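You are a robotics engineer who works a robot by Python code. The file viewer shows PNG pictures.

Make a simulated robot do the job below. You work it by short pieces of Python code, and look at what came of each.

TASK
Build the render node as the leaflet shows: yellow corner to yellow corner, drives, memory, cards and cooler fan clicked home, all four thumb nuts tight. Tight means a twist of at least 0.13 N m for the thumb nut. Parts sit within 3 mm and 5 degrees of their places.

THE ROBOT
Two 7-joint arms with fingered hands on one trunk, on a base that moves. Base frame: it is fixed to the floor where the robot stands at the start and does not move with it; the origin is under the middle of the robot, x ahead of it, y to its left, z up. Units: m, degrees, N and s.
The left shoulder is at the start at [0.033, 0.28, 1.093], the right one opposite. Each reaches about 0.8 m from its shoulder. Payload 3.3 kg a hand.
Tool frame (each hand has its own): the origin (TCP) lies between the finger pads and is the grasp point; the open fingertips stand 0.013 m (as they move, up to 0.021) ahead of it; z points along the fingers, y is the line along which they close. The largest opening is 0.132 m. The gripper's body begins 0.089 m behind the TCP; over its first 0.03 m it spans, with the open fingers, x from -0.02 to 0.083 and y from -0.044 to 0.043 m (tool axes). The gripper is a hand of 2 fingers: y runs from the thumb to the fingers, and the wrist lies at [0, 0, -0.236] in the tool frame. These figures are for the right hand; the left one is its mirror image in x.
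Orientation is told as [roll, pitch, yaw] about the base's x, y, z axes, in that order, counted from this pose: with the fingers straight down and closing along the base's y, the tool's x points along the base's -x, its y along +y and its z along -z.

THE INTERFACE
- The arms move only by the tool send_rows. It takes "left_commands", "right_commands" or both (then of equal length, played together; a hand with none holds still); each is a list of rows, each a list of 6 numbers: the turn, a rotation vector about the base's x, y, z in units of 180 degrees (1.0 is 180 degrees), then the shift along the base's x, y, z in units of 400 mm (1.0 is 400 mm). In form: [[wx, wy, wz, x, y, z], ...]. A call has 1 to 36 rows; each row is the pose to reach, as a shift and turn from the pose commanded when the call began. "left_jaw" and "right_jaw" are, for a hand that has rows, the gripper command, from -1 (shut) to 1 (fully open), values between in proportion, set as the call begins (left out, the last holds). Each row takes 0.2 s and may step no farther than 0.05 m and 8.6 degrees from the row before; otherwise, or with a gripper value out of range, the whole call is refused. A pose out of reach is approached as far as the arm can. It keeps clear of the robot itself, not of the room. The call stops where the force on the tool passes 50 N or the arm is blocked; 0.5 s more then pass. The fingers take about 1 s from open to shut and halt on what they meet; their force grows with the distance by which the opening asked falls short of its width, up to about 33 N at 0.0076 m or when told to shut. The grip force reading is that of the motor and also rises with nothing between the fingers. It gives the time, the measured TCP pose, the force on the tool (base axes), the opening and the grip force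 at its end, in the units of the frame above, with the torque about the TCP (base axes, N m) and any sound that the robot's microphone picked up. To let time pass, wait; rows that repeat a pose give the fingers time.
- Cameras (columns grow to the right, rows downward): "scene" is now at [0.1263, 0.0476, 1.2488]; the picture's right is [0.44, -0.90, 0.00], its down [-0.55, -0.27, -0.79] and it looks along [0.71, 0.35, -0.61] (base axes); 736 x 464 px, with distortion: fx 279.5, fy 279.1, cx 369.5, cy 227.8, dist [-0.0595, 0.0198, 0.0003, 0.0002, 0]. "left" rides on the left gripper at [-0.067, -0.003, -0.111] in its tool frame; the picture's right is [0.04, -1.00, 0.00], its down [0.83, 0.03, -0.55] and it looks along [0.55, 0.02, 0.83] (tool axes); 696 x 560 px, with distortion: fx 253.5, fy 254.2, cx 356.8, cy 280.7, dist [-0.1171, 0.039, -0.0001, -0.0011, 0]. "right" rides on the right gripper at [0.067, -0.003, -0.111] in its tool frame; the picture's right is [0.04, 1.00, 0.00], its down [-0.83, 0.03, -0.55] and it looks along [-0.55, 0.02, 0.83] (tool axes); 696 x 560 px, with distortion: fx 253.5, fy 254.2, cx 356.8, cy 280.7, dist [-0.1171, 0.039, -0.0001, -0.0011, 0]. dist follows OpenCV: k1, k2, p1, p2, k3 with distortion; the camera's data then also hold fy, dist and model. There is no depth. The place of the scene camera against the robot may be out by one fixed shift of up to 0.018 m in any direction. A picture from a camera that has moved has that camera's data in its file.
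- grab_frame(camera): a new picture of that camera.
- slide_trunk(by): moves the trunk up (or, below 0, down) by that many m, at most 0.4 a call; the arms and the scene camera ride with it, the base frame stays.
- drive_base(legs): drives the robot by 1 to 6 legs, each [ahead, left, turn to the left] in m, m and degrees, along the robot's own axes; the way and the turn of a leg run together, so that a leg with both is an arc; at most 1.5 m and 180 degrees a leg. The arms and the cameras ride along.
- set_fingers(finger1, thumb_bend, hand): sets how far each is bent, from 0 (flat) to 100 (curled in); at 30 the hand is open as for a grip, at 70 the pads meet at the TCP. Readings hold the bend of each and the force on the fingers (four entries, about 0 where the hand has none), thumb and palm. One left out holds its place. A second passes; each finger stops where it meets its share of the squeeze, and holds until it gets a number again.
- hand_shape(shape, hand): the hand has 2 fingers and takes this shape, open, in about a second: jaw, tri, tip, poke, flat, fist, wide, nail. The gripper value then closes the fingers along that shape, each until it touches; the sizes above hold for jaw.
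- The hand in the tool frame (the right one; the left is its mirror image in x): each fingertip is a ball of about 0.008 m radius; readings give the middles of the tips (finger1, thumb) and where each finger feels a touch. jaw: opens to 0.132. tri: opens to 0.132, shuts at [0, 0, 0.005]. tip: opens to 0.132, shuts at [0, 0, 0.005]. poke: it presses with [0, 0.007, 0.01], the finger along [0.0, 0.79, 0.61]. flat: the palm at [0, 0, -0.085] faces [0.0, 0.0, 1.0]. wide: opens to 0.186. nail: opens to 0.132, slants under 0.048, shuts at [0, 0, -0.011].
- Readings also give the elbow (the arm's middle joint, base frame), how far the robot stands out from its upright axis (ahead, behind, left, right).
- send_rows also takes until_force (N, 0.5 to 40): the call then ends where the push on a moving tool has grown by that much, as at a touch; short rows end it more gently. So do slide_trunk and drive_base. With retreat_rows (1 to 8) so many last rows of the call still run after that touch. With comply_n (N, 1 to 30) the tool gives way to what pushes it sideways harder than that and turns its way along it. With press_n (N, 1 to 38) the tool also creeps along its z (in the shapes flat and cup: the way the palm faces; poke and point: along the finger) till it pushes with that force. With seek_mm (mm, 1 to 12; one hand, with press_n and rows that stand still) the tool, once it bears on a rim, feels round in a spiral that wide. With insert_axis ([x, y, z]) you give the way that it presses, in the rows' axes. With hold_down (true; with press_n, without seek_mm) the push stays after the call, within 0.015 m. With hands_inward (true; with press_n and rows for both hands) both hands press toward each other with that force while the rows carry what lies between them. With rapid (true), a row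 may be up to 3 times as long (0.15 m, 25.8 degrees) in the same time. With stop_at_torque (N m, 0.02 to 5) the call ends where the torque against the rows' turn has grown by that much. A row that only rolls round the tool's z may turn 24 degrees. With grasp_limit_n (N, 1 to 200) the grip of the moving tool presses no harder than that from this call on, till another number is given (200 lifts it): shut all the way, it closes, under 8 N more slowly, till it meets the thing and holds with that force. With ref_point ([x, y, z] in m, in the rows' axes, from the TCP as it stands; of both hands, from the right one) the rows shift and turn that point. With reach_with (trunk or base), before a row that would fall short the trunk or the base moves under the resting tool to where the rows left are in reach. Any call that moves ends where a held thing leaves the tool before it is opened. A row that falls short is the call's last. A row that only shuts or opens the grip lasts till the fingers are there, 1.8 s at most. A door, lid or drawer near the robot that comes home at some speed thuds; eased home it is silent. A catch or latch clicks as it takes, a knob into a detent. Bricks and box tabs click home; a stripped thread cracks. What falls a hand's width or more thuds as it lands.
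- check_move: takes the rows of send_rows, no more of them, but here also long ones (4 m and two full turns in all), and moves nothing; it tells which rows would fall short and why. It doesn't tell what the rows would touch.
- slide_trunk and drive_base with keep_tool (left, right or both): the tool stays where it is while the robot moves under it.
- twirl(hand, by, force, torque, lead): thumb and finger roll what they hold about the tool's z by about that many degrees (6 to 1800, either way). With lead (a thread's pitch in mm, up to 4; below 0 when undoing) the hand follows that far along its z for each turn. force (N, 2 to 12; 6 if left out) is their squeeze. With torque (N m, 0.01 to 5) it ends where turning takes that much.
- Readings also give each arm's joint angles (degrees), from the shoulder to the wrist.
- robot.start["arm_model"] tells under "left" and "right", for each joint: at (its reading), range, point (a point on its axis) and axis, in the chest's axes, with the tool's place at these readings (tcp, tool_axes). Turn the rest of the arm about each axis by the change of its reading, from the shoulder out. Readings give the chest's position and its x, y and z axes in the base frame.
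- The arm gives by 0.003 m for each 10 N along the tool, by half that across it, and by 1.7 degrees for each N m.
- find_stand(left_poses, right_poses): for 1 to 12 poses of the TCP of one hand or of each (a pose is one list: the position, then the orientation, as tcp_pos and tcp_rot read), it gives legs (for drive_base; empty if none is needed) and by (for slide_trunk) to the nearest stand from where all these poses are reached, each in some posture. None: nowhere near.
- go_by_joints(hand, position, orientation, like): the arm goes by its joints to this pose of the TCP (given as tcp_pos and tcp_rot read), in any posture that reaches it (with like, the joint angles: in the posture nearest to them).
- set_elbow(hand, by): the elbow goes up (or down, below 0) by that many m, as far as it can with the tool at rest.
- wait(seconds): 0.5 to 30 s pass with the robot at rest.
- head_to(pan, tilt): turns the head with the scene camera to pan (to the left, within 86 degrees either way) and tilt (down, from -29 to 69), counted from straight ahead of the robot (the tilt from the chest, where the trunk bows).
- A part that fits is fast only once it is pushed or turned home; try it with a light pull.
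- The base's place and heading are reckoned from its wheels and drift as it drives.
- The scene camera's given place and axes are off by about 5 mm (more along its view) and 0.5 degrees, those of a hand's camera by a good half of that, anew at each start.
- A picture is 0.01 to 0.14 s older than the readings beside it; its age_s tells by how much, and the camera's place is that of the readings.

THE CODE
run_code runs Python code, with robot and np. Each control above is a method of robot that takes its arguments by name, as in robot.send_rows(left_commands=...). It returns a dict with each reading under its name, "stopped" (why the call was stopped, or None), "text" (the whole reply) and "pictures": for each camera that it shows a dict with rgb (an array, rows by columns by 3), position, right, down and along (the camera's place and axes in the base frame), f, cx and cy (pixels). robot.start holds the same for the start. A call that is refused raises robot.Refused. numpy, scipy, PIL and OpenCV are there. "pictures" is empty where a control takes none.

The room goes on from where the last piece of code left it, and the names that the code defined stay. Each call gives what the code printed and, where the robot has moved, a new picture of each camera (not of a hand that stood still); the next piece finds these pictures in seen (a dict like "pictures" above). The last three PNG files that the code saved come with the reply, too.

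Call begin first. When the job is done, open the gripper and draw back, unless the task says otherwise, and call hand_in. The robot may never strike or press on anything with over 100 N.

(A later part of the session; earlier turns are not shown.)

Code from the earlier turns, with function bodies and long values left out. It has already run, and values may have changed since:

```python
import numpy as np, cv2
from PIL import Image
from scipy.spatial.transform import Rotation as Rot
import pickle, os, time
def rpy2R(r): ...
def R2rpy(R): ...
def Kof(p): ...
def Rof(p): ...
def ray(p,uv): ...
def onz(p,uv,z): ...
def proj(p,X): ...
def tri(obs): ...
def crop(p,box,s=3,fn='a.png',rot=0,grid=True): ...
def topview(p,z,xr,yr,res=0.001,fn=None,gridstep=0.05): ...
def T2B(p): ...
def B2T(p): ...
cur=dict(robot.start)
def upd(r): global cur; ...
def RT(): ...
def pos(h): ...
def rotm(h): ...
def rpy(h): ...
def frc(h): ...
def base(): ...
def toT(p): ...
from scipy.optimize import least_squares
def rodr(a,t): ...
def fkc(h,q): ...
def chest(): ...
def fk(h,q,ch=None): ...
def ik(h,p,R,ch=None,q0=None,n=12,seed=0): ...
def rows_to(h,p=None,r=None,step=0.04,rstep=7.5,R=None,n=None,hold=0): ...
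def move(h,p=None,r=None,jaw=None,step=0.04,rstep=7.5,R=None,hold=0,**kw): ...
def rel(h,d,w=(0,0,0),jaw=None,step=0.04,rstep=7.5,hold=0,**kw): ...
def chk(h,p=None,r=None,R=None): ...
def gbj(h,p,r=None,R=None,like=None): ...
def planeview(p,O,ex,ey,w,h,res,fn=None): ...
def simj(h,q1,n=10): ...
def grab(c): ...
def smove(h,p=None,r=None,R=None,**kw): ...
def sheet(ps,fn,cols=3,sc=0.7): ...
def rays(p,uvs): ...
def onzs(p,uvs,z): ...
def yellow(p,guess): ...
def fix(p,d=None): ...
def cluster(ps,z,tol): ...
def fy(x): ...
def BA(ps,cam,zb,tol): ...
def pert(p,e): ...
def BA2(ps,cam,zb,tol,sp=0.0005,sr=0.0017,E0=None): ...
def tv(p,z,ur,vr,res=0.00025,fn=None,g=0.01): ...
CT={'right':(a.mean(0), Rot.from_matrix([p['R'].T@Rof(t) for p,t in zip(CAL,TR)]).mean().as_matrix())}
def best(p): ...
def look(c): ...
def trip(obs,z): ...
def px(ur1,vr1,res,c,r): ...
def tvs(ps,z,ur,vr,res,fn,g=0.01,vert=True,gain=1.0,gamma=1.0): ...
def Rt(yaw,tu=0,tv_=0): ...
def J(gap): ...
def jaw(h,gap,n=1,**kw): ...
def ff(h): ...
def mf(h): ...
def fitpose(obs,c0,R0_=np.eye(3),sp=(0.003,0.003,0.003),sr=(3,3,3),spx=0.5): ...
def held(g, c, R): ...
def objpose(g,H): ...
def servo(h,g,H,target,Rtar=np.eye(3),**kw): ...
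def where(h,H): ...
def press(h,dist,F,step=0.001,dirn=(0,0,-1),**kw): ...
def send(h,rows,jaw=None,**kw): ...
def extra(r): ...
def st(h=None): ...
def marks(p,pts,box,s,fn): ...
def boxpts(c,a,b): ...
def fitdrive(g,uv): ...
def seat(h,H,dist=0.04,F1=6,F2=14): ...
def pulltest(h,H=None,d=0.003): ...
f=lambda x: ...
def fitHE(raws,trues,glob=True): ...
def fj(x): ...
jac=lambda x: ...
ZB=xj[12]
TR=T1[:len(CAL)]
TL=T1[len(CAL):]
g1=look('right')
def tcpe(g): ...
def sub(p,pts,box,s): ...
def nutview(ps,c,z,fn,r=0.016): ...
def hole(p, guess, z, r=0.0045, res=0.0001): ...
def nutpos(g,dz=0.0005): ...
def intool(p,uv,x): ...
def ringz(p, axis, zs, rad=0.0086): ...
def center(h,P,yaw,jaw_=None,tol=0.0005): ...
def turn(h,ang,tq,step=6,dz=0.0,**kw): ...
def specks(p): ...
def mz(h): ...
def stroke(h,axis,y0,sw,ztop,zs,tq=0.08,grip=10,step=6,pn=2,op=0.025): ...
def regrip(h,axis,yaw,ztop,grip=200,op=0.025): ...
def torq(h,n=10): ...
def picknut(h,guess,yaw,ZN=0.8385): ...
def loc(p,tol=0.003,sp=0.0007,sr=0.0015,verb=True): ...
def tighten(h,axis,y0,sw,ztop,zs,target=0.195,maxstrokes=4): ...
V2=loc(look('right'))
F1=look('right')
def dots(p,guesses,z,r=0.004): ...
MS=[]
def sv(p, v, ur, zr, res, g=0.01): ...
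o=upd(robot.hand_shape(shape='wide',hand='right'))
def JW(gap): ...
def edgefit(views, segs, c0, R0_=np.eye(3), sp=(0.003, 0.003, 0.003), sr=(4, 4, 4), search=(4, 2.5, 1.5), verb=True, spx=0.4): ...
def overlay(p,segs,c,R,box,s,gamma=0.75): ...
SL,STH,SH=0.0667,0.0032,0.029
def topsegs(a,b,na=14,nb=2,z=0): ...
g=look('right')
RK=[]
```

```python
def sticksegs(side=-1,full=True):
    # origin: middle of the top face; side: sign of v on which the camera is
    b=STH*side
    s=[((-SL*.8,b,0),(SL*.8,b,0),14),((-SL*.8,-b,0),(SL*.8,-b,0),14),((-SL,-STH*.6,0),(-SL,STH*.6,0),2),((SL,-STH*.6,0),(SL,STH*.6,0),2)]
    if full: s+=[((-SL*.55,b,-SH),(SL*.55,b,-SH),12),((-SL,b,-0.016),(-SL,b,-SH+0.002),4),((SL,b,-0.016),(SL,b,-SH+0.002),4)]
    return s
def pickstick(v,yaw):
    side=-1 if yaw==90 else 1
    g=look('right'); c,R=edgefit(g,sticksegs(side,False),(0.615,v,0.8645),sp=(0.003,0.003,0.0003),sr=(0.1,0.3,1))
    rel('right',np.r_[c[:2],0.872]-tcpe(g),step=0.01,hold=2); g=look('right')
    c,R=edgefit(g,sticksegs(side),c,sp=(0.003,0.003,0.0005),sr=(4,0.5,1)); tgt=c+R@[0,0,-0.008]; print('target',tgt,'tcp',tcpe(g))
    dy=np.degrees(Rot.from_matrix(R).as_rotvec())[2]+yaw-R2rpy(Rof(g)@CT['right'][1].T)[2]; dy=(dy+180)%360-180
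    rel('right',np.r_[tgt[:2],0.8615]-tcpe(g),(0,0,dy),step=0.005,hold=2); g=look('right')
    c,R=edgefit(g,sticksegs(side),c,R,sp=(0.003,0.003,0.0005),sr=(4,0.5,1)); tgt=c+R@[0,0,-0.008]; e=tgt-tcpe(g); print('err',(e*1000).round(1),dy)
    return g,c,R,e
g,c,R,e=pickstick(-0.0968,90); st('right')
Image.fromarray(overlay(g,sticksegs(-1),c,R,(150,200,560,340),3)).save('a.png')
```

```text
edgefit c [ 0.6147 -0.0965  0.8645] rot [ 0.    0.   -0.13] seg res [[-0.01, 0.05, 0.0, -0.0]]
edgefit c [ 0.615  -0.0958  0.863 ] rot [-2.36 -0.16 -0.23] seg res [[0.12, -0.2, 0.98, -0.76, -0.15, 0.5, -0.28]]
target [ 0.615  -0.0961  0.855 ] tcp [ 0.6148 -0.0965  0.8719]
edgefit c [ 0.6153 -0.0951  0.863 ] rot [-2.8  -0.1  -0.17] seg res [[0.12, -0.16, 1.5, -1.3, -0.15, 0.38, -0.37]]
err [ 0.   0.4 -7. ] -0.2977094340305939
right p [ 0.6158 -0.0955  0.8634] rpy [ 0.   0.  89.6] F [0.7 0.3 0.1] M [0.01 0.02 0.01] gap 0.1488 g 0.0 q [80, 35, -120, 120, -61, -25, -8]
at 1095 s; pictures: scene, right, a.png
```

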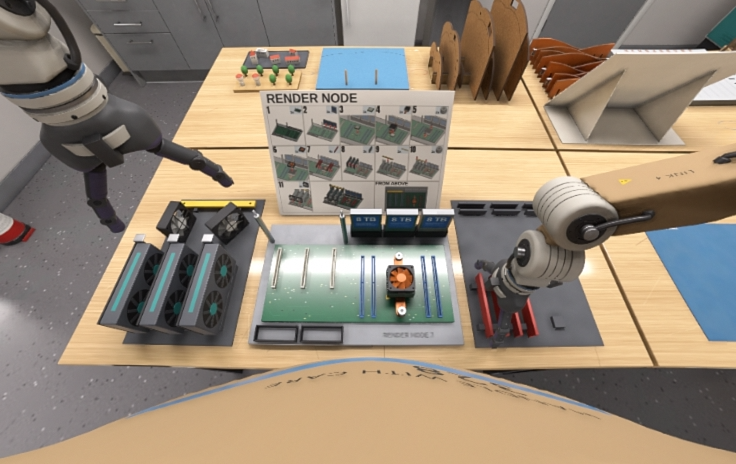

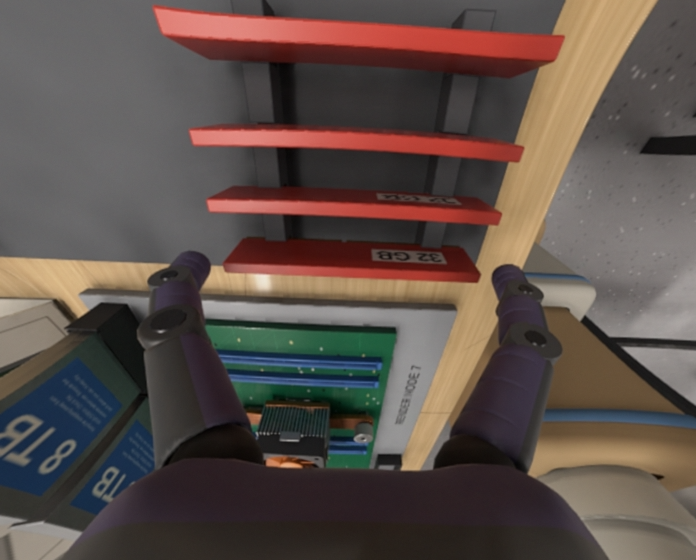

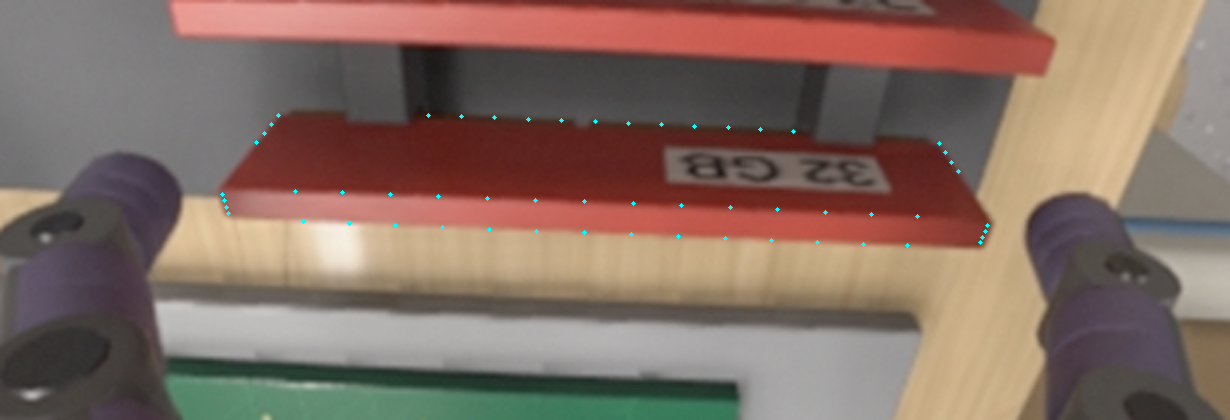

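```python
rel('right',(0,-0.0002,-0.001),hold=1); n0=look('right')
send('right',[[0]*6]*4,jaw=JW(0.12),grasp_limit_n=25); st('right'); ff('right'); print(cur.get('right_touch')); n1=look('right')
rel('right',(0,0,0.018),step=0.003,hold=2); n2=look('right'); st('right'); ff('right'); print(cur.get('right_touch'))
Image.fromarray(np.vstack([sub(p,None,(160,220,550,310),3.5) for p in [n0,n1,n2]])).save('a.png')
```

```text
right p [ 0.6155 -0.0971  0.8614] rpy [-0.4  0.  89.7] F [0.2 0.3 3. ] M [ 0.03 -0.16  0.01] gap 0.1245 g 20.5 q [80, 35, -120, 120, -61, -26, -8]
fingers [18.9, 0.0, 0.0, 0.1, 18.8, 0.1] [[-0.0002, 0.0691, 0.0049], [-0.0003, -0.0763, 0.0032]] [33.0, 31.0]
[[0.0002, 0.0636, 0.0029], [-0.0002, -0.0688, -0.0017]]
right p [ 0.6152 -0.0959  0.8781] rpy [-0.   0.1 89.6] F [-0.   0.5  0.2] M [-0.02  0.01 -0.01] gap 0.1244 g 21.2 q [82, 35, -120, 123, -64, -24, -6]
fingers [21.6, 0.0, 0.1, 0.1, 21.5, 0.1] [[-0.0002, 0.0691, 0.0049], [0.0004, -0.0741, 0.0042]] [33.0, 31.0]
[[0.0, 0.0638, 0.0026], [0.0002, -0.0695, -0.0008]]
at 1099 s; pictures: scene, right, a.png
```

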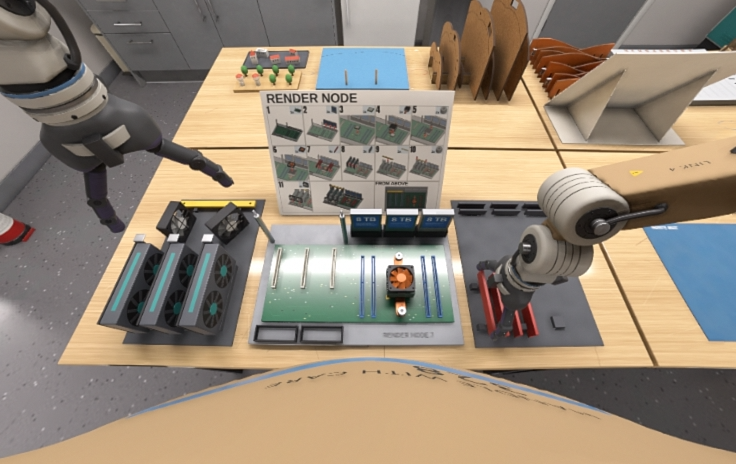

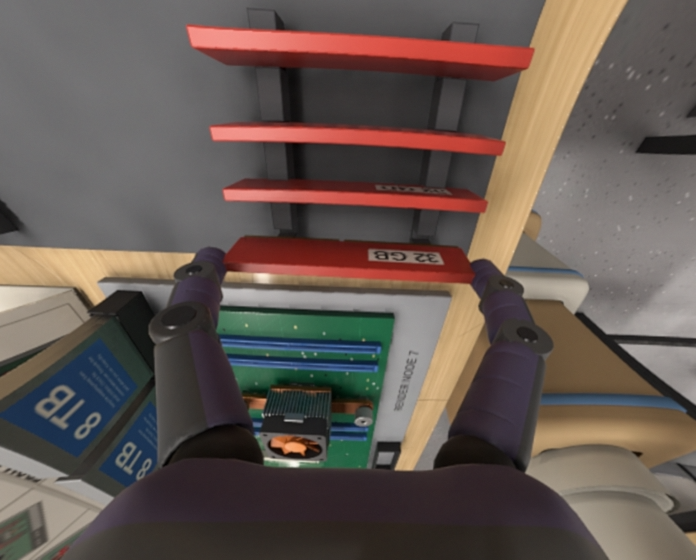

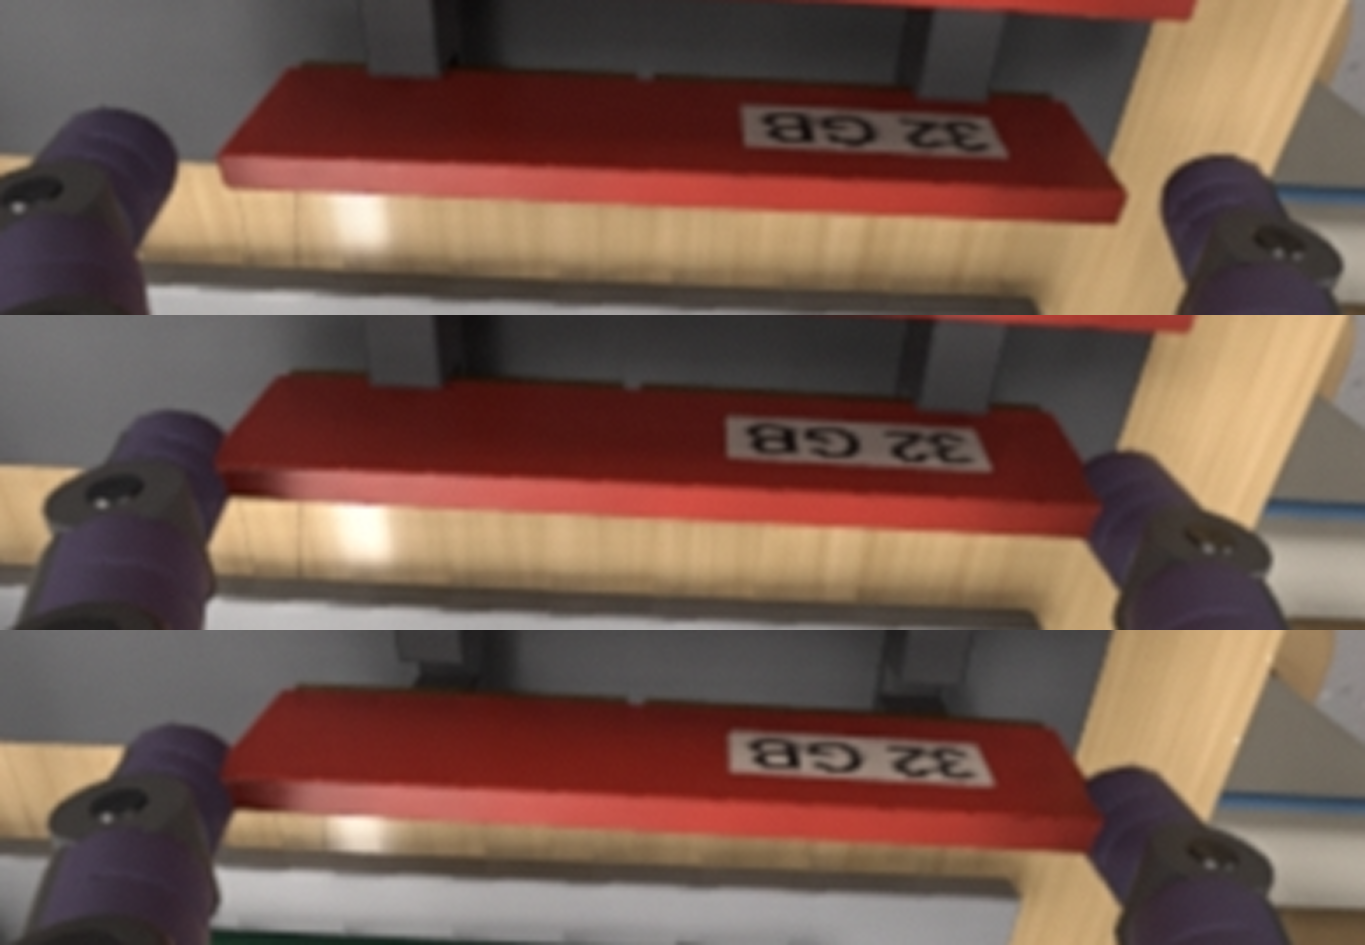

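```python
rel('right',(0,0,0.06),step=0.015)
smove('right',(0.658,0.0,0.938),R=Rt(89.7),step=0.025); smove('right',(0.658,0.164,0.938),R=Rt(89.7),step=0.025)
smove('right',(0.658,0.164,0.892),R=Rt(89.7),step=0.012,hold=2); st('right')
smove('left',(0.65,0.36,1.04),R=Rt(90)); smove('left',(0.655,0.30,0.92),R=Rt(90,-20),step=0.025,hold=2); st('left')
g=loc(look('right')); gl=loc(look('left'))
Image.fromarray(sub(g,None,(190,205,520,310),4)).save('a.png'); print(proj(gl,[(0.661,0.164,0.875),(0.59,0.164,0.85),(0.73,0.164,0.85)]))
```

```text
right p [0.6597 0.1645 0.8939] rpy [ 0.2 -0.2 90.3] F [ 0.9  0.3 -0.9] M [-0.02 -0.02  0.01] gap 0.1239 g 17.9 q [85, -17, -115, 79, -66, -1, 6]
left p [0.655  0.2995 0.9193] rpy [ 0.  19.8 89.9] F [-0.3  0.3  0.3] M [ 0.01 -0.    0.03] gap 0.1321 g 0.1 q [88, 36, -119, 119, -44, -12, -14]
loc n=26/27 rms=0.11 [-1.33 -0.23 -0.45] [-0.03  0.05  0.06]
loc n=25/25 rms=0.08 [-0.95 -1.73 -0.29] [-0.04 -0.07  0.05]
[[368.4063 317.1452]
 [303.3805 298.7226]
 [429.9957 294.871 ]]
at 1110 s; pictures: scene, right, left, a.png
```

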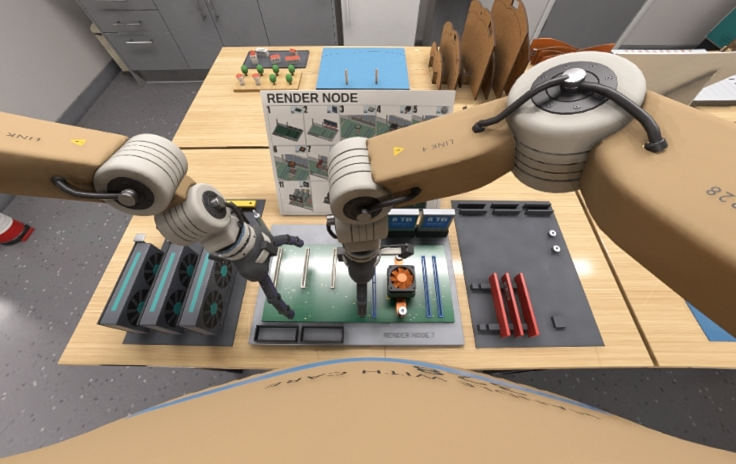

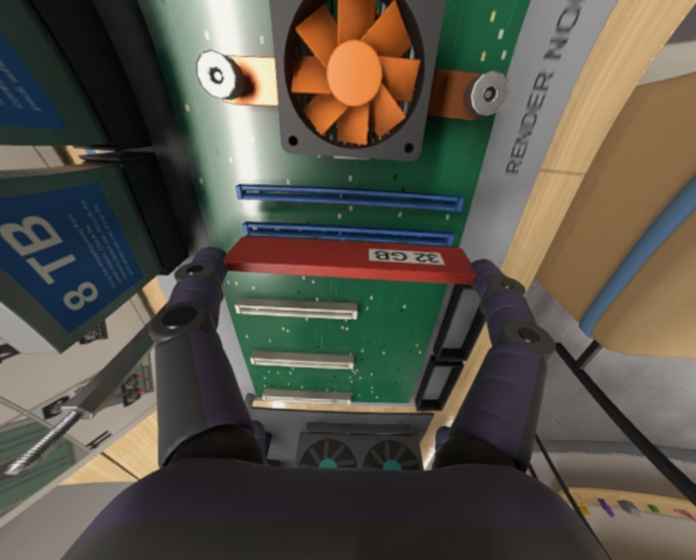

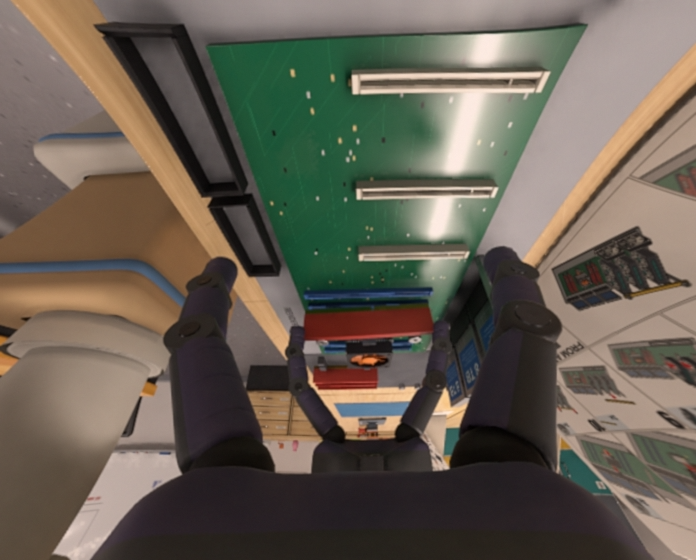

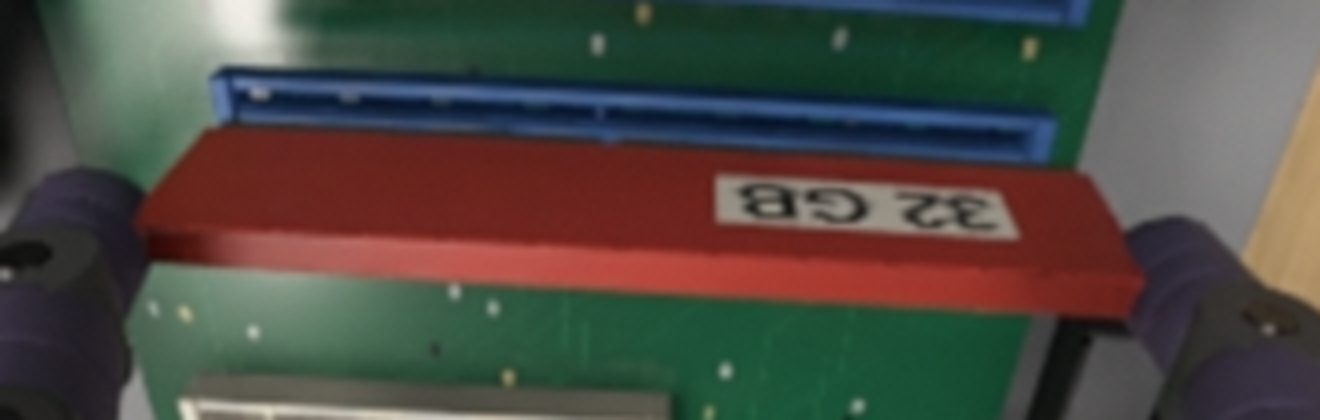

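```python
def redmap(p):
    q=dict(p); im=p['rgb'].astype('f4'); r=(im[...,0]-im[...,1])/(im.sum(2)+25)
    r=np.clip(r/0.35,0,1); q['rgb']=np.repeat((255*r**2)[...,None],3,2); return q
def ssegs(side,L,T,Hh,top=False):
    b=T*side
    if top: return [((-L*.7,b,0),(L*.7,b,0),12)]
    return [((-L*.85,-b,0),(L*.85,-b,0),14),((-L*.9,b,-Hh),(L*.9,b,-Hh),16),((-L,b,-0.014),(-L,b,-Hh+0.002),5),((L,b,-0.014),(L,b,-Hh+0.002),5)]
c0=g['tcpv']+[0.003,0,0.002]
for L,Hh in [(0.0667,0.029),(0.066,0.029),(0.0667,0.028),(0.0667,0.030)]:
    print(L,Hh); c,R=edgefit([redmap(g),g,redmap(gl)],[ssegs(-1,L,STH,Hh),ssegs(-1,L,STH,Hh,True),ssegs(1,L,STH,Hh)],c0,search=(5,3,1.5))
c,R=edgefit([redmap(g),g,redmap(gl)],[ssegs(-1,SL,STH,SH),ssegs(-1,SL,STH,SH,True),ssegs(1,SL,STH,SH)],c0,search=(5,3,1.5))
Image.fromarray(overlay(g,ssegs(-1,SL,STH,SH)+ssegs(-1,SL,STH,SH,True),c,R,(200,205,500,300),4)).save('a.png')
Image.fromarray(overlay(gl,ssegs(1,SL,STH,SH),c,R,(290,280,450,350),8)).save('b.png')
```

```text
0.0667 0.029
edgefit c [0.6614 0.163  0.8968] rot [-0.66  1.3   0.1 ] seg res [[-0.24, 0.02, 0.16], [0.33], [-0.64, 0.05, -0.24, 2.26]]
0.066 0.029
edgefit c [0.6602 0.1631 0.8968] rot [-0.58  1.36  0.19] seg res [[-0.25, -0.11, 0.74, -0.97], [0.25], [-0.76, -0.02, -0.63, 0.65]]
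0.0667 0.028
edgefit c [0.6612 0.1636 0.896 ] rot [-1.94  1.23  0.08] seg res [[-0.09, -0.02, 0.15], [0.19], [-1.21, 0.21, -0.3, 2.28]]
0.0667 0.03
edgefit c [0.6613 0.1626 0.8975] rot [0.4  1.24 0.05] seg res [[-0.39, 0.09, 0.12], [0.37], [0.14, -0.2, -0.24, 2.24]]
edgefit c [0.6614 0.163  0.8968] rot [-0.66  1.3   0.1 ] seg res [[-0.24, 0.02, 0.16], [0.33], [-0.64, 0.05, -0.24, 2.26]]
at 1110 s; pictures: a.png, b.png
```

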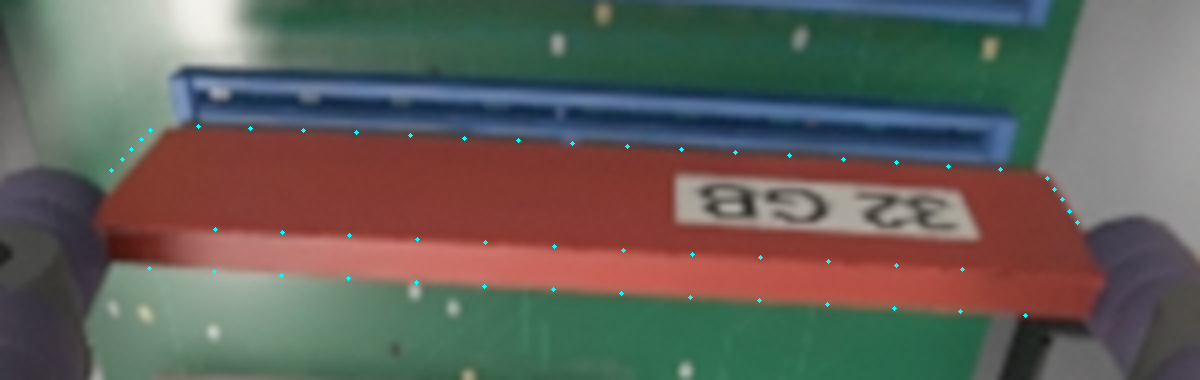

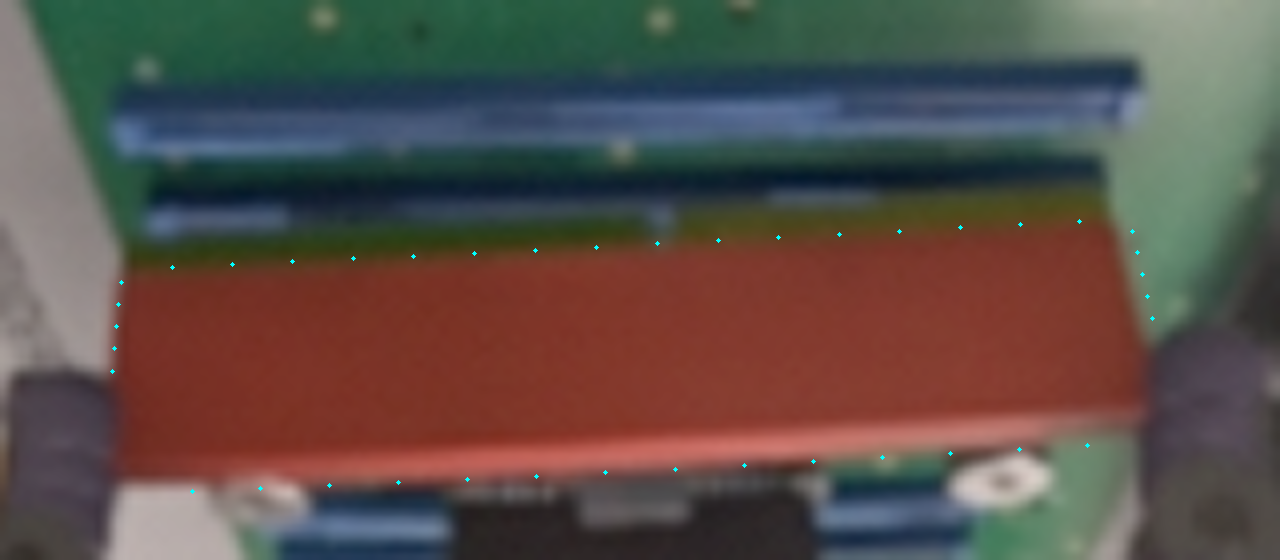

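```python
def edgefit2(views,segfun,d0,sd,c0,R0_=np.eye(3),sp=(0.003,0.003,0.003),sr=(4,4,4),search=(5,3,2,1.5),verb=True,spx=0.4):
    c0=np.array(c0,float); d0=np.array(d0,float); x=np.zeros(6+len(d0))
    pose=lambda x:(c0+x[:3],Rot.from_rotvec(x[3:6]).as_matrix()@R0_,d0+x[6:])
    def pts(sg): return np.vstack([np.array(A_,float)+((np.arange(n)+0.5)/n)[:,None]*(np.array(B_,float)-A_) for A_,B_,n in sg])
    for S in search:
        c,R,dm=pose(x); meas=[]
        for p,sg in zip(views,segfun(dm)):
            im=cv2.GaussianBlur(np.sqrt(p['rgb'].astype('f4')/255),(0,0),0.5); m=pts(sg)
            dirs=np.vstack([np.tile((np.array(B_,float)-A_)*0.01,(n,1)) for A_,B_,n in sg]); ID=np.concatenate([[k]*n for k,(A_,B_,n) in enumerate(sg)])
            uv=np.atleast_2d(proj(p,c+m@R.T)); t=np.atleast_2d(proj(p,c+(m+dirs)@R.T))-uv; t/=np.linalg.norm(t,axis=1)[:,None]; nn=np.c_[-t[:,1],t[:,0]]
            off=np.arange(-S-1,S+1.01,0.25); prof=0
            for al in (-0.8,0,0.8):
                g_=(uv[:,None]+off[None,:,None]*nn[:,None]+al*t[:,None]).astype('f4'); prof=prof+cv2.remap(im,g_[...,0],g_[...,1],cv2.INTER_CUBIC)/3
            gr=np.linalg.norm(prof[:,4:]-prof[:,:-4],axis=2); o2=off[2:-2]; I=[];Q=[]
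            for i in range(len(m)):
                if not(2<uv[i,0]<im.shape[1]-3 and 2<uv[i,1]<im.shape[0]-3): continue
                gi=gr[i]; pk=[j for j in range(1,len(gi)-1) if gi[j]>=gi[j-1] and gi[j]>gi[j+1] and gi[j]>0.015]
                if not pk: continue
                j=max(pk,key=lambda j:gi[j]*np.exp(-0.5*(o2[j]/S)**2)); dj=0.5*(gi[j-1]-gi[j+1])/(gi[j-1]-2*gi[j]+gi[j+1])
                I.append(i);Q.append(uv[i]+nn[i]*(o2[j]+dj*0.25))
            I=np.array(I); meas.append((p,I,nn[I],np.array(Q),ID[I]))
        def f(x):
            c,R,dm=pose(x); return np.concatenate([((np.atleast_2d(proj(p,c+pts(sg)[I]@R.T))-Q)*N).sum(1)/spx for (p,I,N,Q,_),sg in zip(meas,segfun(dm))]+[x[:3]/np.array(sp),x[3:6]/np.radians(sr),x[6:]/np.array(sd)])
        o=least_squares(f,x,x_scale=0.001,loss='soft_l1'); x=o.x
    c,R,dm=pose(x)
    if verb:
        j=0; rs=[]
        for p,I,N,Q,ID in meas:
            r=o.fun[j:j+len(I)]*spx; j+=len(I); rs.append({int(k):round(float(np.median(r[ID==k])),1) for k in np.unique(ID)})
        print('fit c',c,'rot',np.degrees(Rot.from_matrix(R).as_rotvec()).round(2),'dims',dm,'res',rs)
    return c,R,dm
def redmap(p):
    q=dict(p); im=p['rgb'].astype('f4'); r=np.clip((im[...,0]-im[...,1])/110,0,1); q['rgb']=np.repeat((255*r**2)[...,None],3,2); return q
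sf2=lambda d:[ssegs(-1,*d),ssegs(-1,*d,True),ssegs(1,*d),ssegs(1,*d,True)]
c,R,dm=edgefit2([redmap(g),g,redmap(gl),gl],sf2,(0.0655,STH,0.029),(0.002,0.0005,0.002),g['tcpv']+[0.002,-0.0005,0.002])
print('foot',c+R@[0,0,-0.0345])
c1,R1,_=edgefit2([redmap(g),g],lambda d:sf2(d)[:2],dm,(1e-6,)*3,g['tcpv']+[0.002,-0.0005,0.002]); print('foot, one view',c1+R1@[0,0,-0.0345])
Image.fromarray(overlay(g,sum(sf2(dm)[:2],[]),c,R,(200,205,500,300),4)).save('a.png')
Image.fromarray(overlay(gl,sum(sf2(dm)[2:],[]),c,R,(290,280,450,350),8)).save('b.png')
```

```text
fit c [0.6602 0.1635 0.8961] rot [-1.82  1.47  0.24] dims [0.0657 0.0031 0.0281] res [{0: -0.0, 1: 0.0, 2: 0.1, 3: -0.1}, {0: 0.1}, {0: -0.5, 1: -0.0, 2: 0.2, 3: -0.0}, {0: 0.3}]
foot [0.6593 0.1624 0.8617]
fit c [0.6603 0.1635 0.8961] rot [-1.83  1.62  0.32] dims [0.0657 0.0031 0.0281] res [{0: -0.0, 1: 0.0, 2: 0.1, 3: 0.0}, {0: 0.1}]
foot, one view [0.6593 0.1624 0.8616]
at 1110 s; pictures: a.png, b.png
```

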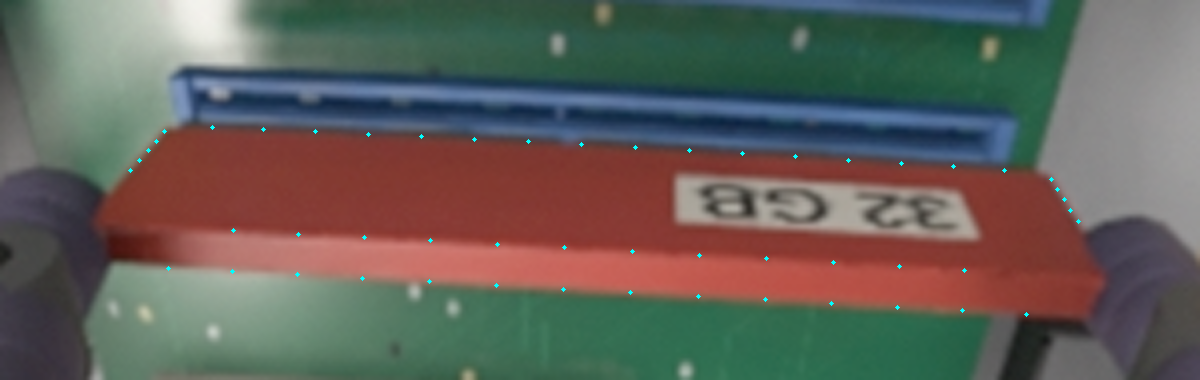

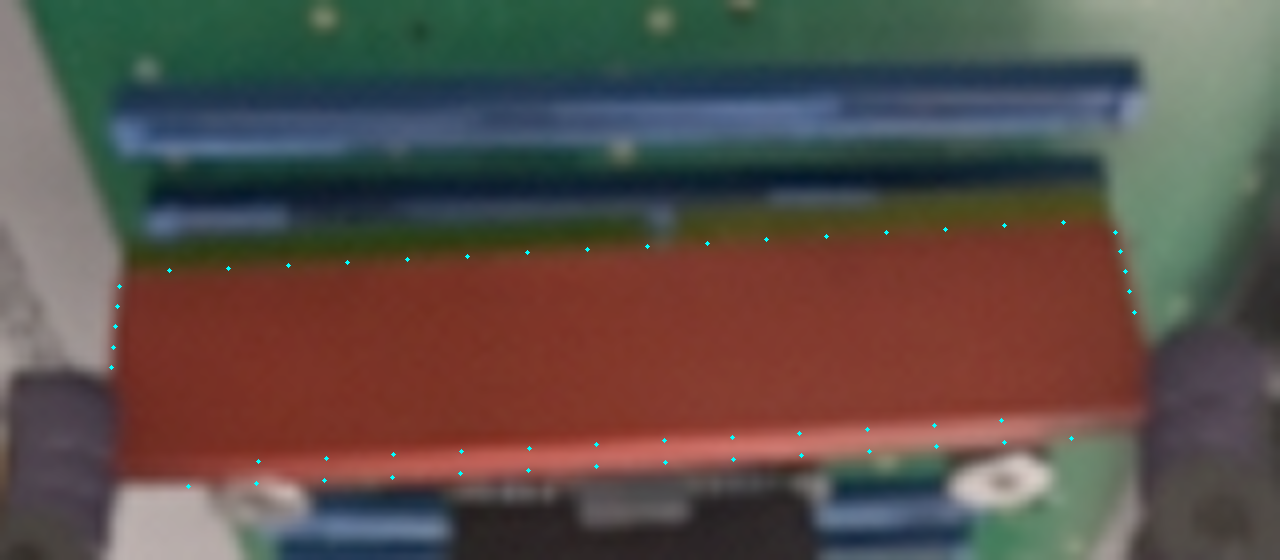

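```python
SD=dm.copy(); RSL=Rot.from_euler('z',-0.33,degrees=True).as_matrix()
SLOT={'A':0.164,'B':0.1389,'C':0.0233,'D':-0.0016}
def fitstick(g,c0=None,R0_=np.eye(3),side=-1):
    c0=g['tcpv']+[0.002,0,0.002] if c0 is None else c0
    c,R,_=edgefit2([redmap(g),g],lambda d:[ssegs(side,*d),ssegs(side,*d,True)],SD,(1e-6,)*3,c0,R0_)
    return held(g,c+R@[0,0,-0.0345],R)
def refit(g,H,side=-1):
    c,R=objpose(g,H); return fitstick(g,c+R@[0,0,0.0345],R,side)
H=held(g,c+R@[0,0,-0.0345],R)
servo('right',g,H,(0.6613,SLOT['A'],0.852),RSL,step=0.004); g=loc(look('right')); H=refit(g,H); print(objpose(g,H)[0])
servo('right',g,H,(0.6613,SLOT['A'],0.8505),RSL,step=0.004); g=where('right',H); gl=loc(look('left'))
Image.fromarray(sub(g,None,(200,205,500,300),4)).save('a.png'); Image.fromarray(sub(gl,None,(290,275,450,345),8)).save('b.png')
```

```text
obj at [0.6593 0.1624 0.8617] rot err [ 1.82 -1.48 -0.57] move [ 1.2  0.6 -9.6]
loc n=33/35 rms=0.16 [-0.72  0.14  0.29] [ 0.03  0.05 -0.01]
fit c [0.6609 0.1641 0.8858] rot [-0.58 -0.05 -0.43] dims [0.0657 0.0031 0.0281] res [{0: -0.0, 1: 0.0, 2: -0.0, 3: 0.0}, {0: 0.1}]
[0.6609 0.1637 0.8513]
obj at [0.6609 0.1637 0.8513] rot err [0.58 0.05 0.1 ] move [ 0.4 -0.  -0.8]
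loc n=31/32 rms=0.16 [-0.03 -0.61 -0.46] [ 0.01  0.13 -0.06]
obj [0.6622 0.1643 0.8507] [ 0.32 -0.01 -0.43]
loc n=26/26 rms=0.11 [-0.92 -1.74 -0.23] [-0.04 -0.09  0.02]
at 1111 s; pictures: scene, right, a.png, b.png
```

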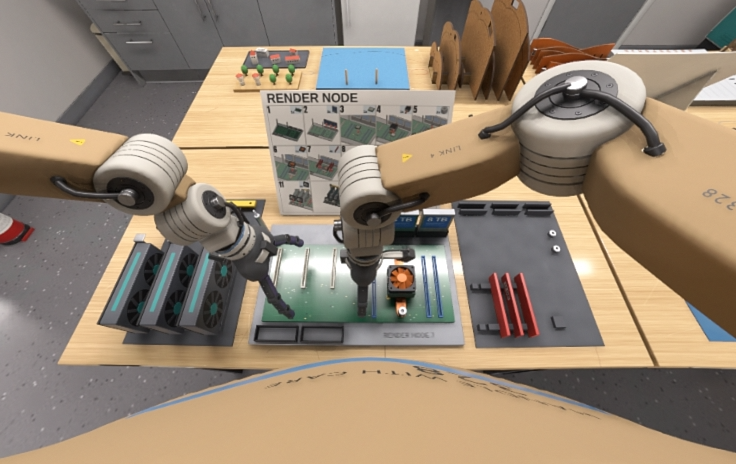

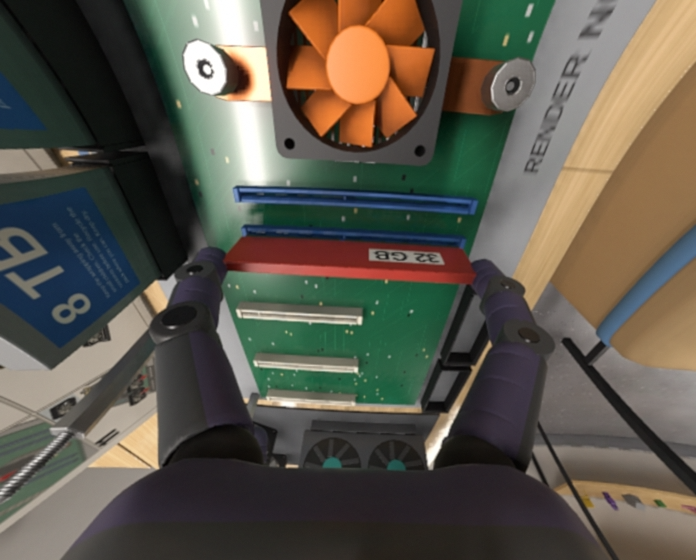

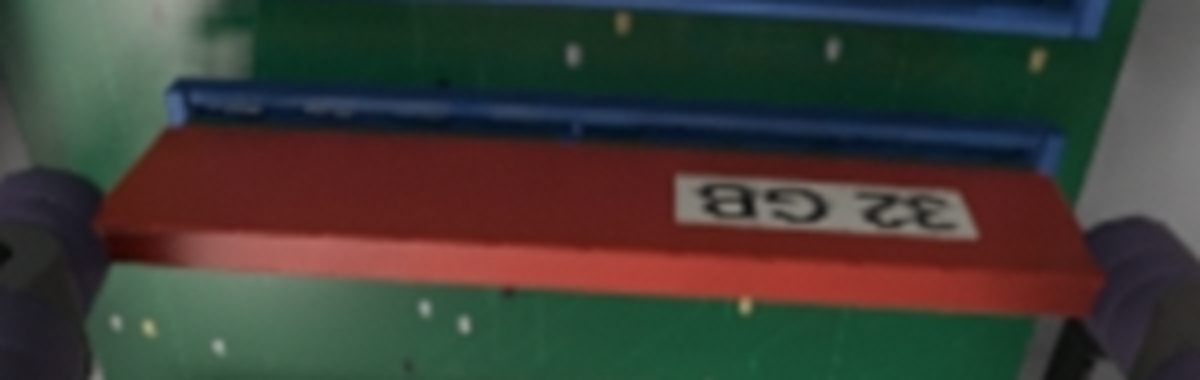

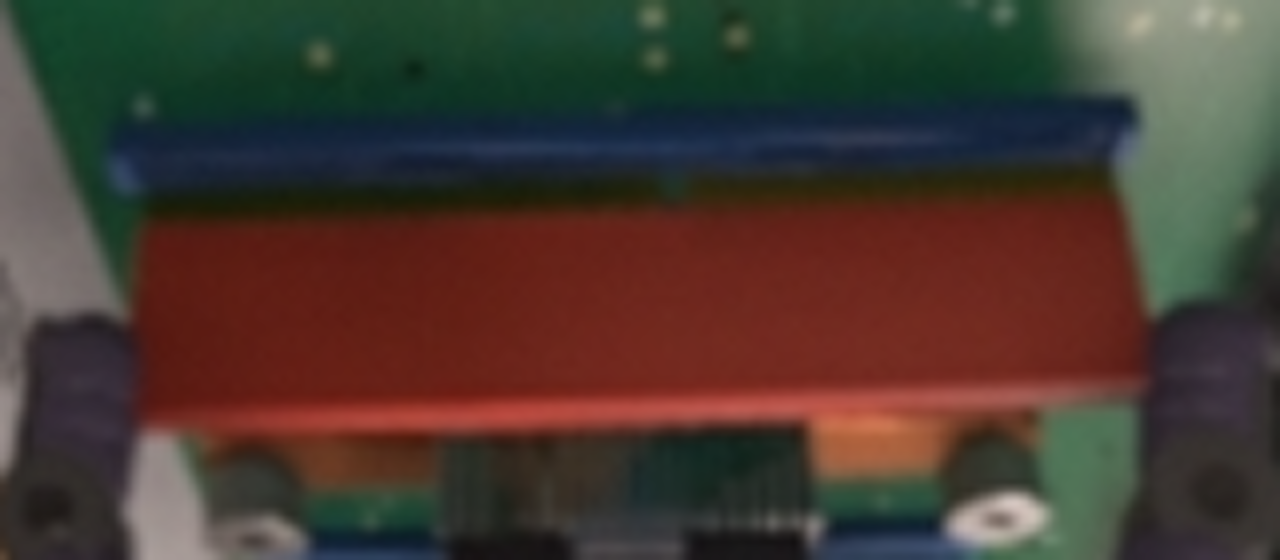

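```python
def trim(h,H,target,tol=0.0004,n=4,z=False):
    for i in range(n):
        g=loc(look(h),verb=False); c,R=objpose(g,H); e=np.array(target)-c
        if not z: e[2]=0
        if np.abs(e).max()<tol: break
        rel(h,e*0.7,hold=1)
    print('trimmed to',c,np.degrees(Rot.from_matrix(R).as_rotvec()).round(2)); return g
g=trim('right',H,(0.6613,SLOT['A'],0.85))
press('right',0.012,3,step=0.0006); st('right'); g=loc(look('right')); H2=refit(g,H); print(objpose(g,H2)[0]); gl=loc(look('left'))
Image.fromarray(sub(g,None,(200,205,500,300),4)).save('a.png'); Image.fromarray(sub(gl,None,(290,275,450,345),8)).save('b.png')
```

```text
trimmed to [0.6606 0.1646 0.8504] [ 0.39 -0.02 -0.41]
STOPPED stopped in row 17 (right hand): the force on the tool changed by as much as was asked; the commanded pose now 
right p [0.6596 0.1644 0.8738] rpy [-1.2 -2.6 89.6] F [-0.1  0.7  0.7] M [ 0.03 -0.07 -0.03] gap 0.1239 g 18.2 q [82, -15, -117, 80, -62, -6, 6]
loc n=29/32 rms=0.19 [ 0.21  0.6  -0.38] [0.09 0.07 0.03]
fit c [0.6612 0.1641 0.8772] rot [ 0.28 -0.02 -0.37] dims [0.0657 0.0031 0.0281] res [{0: -0.1, 1: 0.0, 2: -0.0, 3: -0.0}, {0: 0.1}]
[0.6612 0.1642 0.8427]
loc n=25/25 rms=0.13 [-0.89 -1.81 -0.22] [-0.04 -0.08  0.01]
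at 1117 s; pictures: scene, right, a.png, b.png
```

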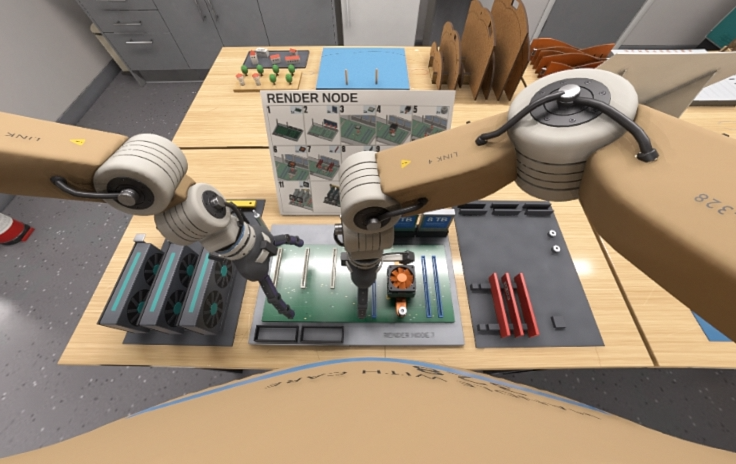

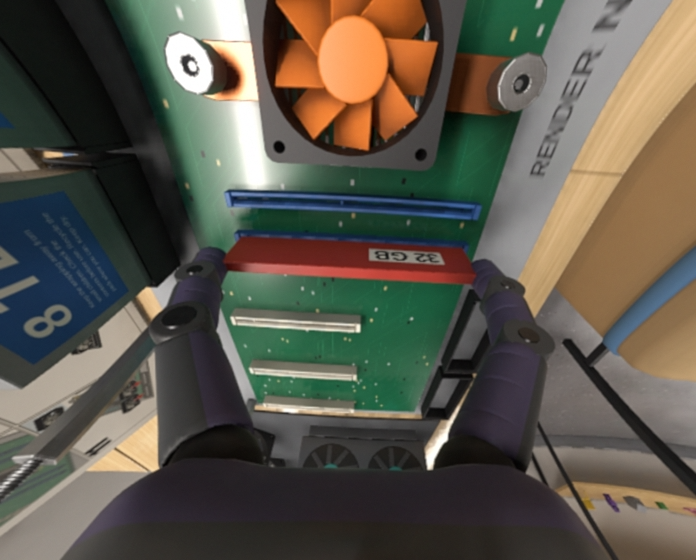

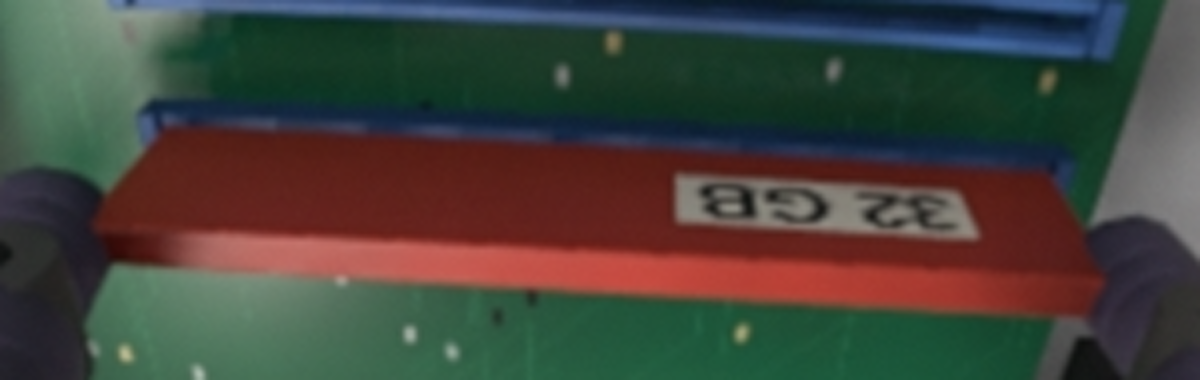

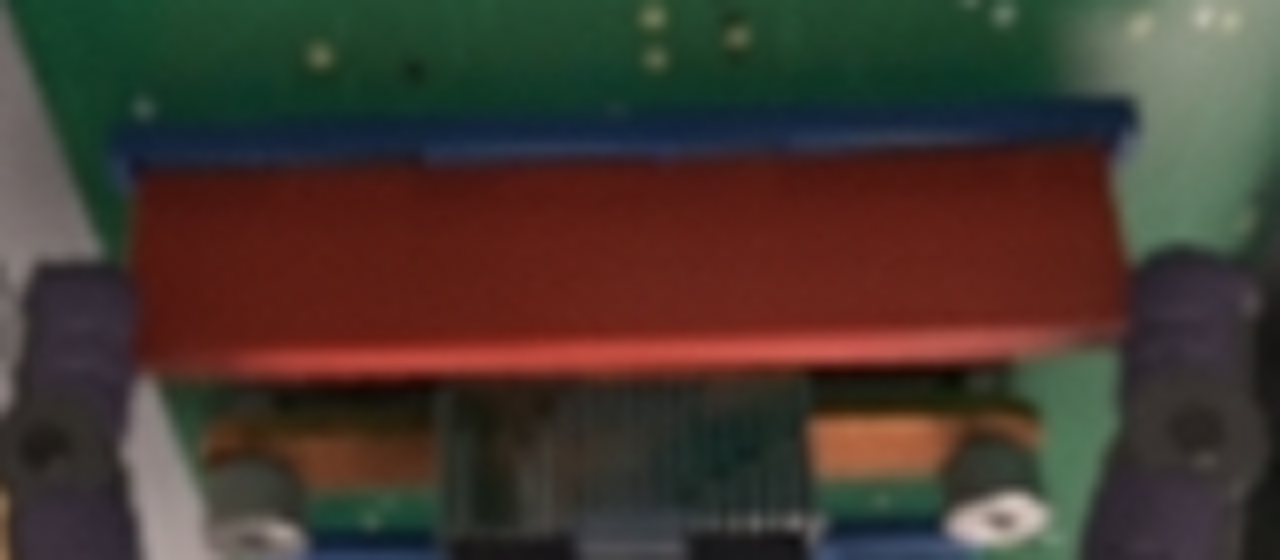

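```python
def clickin(h,forces=(8,14,20),dist=0.012):
    for F in forces:
        r=press(h,dist,F,step=0.0007)
        if 'heard' in r['text']: return True
    return False
print(clickin('right')); st('right'); g=loc(look('right')); H2=refit(g,H); print(objpose(g,H2)[0])
```

```text
STOPPED stopped in row 7 (right hand): the force on the tool changed by as much as was asked; the commanded pose now l
  > heard: snap
True
right p [0.66   0.1645 0.8738] rpy [-1.2 -2.6 89.6] F [-1.5 -0.7  3.4] M [ 0.01 -0.06  0.02] gap 0.1239 g 18.4 q [82, -15, -117, 80, -62, -6, 6]
loc n=29/32 rms=0.19 [ 0.1   0.6  -0.34] [0.1  0.04 0.03]
fit c [0.6615 0.1641 0.8775] rot [ 0.54 -0.11 -0.38] dims [0.0657 0.0031 0.0281] res [{0: 0.0, 1: 0.0, 2: 0.0, 3: -0.1}, {0: 0.0}]
[0.6616 0.1644 0.843 ]
at 1119 s; pictures: scene
```

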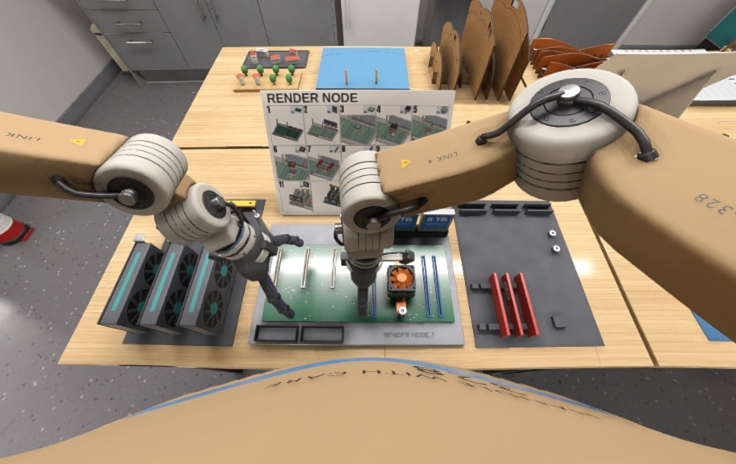

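```python
pulltest('right',H2,0.003)
send('right',[[0]*6]*3,jaw=JW(0.15)); rel('right',(0,0,0.055),step=0.012)
SL=0.066; SH=0.0285
smove('right',(0.64,0.0,0.93),R=Rt(90)); smove('right',(0.615,-0.129,0.925),R=Rt(90)); smove('right',(0.615,-0.129,0.895),R=Rt(90),step=0.015,hold=1)
def pickstick(v,yaw,ZT=0.8635):
    side=-1 if yaw==90 else 1
    g=look('right'); c,R=edgefit(g,sticksegs(side,False),(0.615,v,ZT),sp=(0.003,0.003,0.0003),sr=(0.1,0.3,1),search=(3,2,1.5))
    assert abs(c[1]-v)<0.0025
    rel('right',np.r_[c[:2],0.872]-tcpe(g),step=0.01,hold=2); g=look('right')
    c,R=edgefit(g,sticksegs(side),c,sp=(0.003,0.003,0.0005),sr=(4,0.5,1)); tgt=c+R@[0,0,-0.007]
    dy=np.degrees(Rot.from_matrix(R).as_rotvec())[2]+yaw-R2rpy(Rof(g)@CT['right'][1].T)[2]; dy=(dy+180)%360-180
    rel('right',np.r_[tgt[:2],0.8605]-tcpe(g),(0,0,dy),step=0.005,hold=2); g=look('right')
    c,R=edgefit(g,sticksegs(side),c,R,sp=(0.003,0.003,0.0005),sr=(4,0.5,1)); tgt=c+R@[0,0,-0.007]; e=tgt-tcpe(g); print('err',(e*1000).round(1),dy)
    return g,c,R,e
g,c,R,e=pickstick(-0.129,90); st('right')
Image.fromarray(overlay(g,sticksegs(-1),c,R,(150,200,560,340),3)).save('a.png')
```

```text
pull [ 0.0719  1.354  -3.71  ]
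loc n=29/31 rms=0.31 [ 0.46 -0.25  0.47] [ 0.02  0.09 -0.02]
obj [0.6614 0.1641 0.8441] [ 0.44 -0.05 -0.36]
edgefit c [ 0.6151 -0.1294  0.8655] rot [ 0.    0.05 -0.11] seg res [[-0.07, 0.14, 0.19, -0.21]]
edgefit c [ 0.615  -0.1296  0.8654] rot [ 2.41  0.16 -0.08] seg res [[0.04, -0.06, 0.51, -0.65, -0.1, 0.33, -0.4]]
edgefit c [ 0.6153 -0.1283  0.8647] rot [ 2.08  0.26 -0.13] seg res [[0.05, -0.11, 0.74, -0.82, -0.16, 0.58, -0.57]]
err [-0.5 -0.1 -2.8] -0.49602676341686447
right p [ 0.6161 -0.1284  0.8598] rpy [ 0.3  0.  89.8] F [ 0.2 -0.2 -0.3] M [0.03 0.   0.01] gap 0.1494 g 0.1 q [82, 41, -124, 120, -58, -24, -16]
at 1130 s; pictures: scene, right, a.png
```

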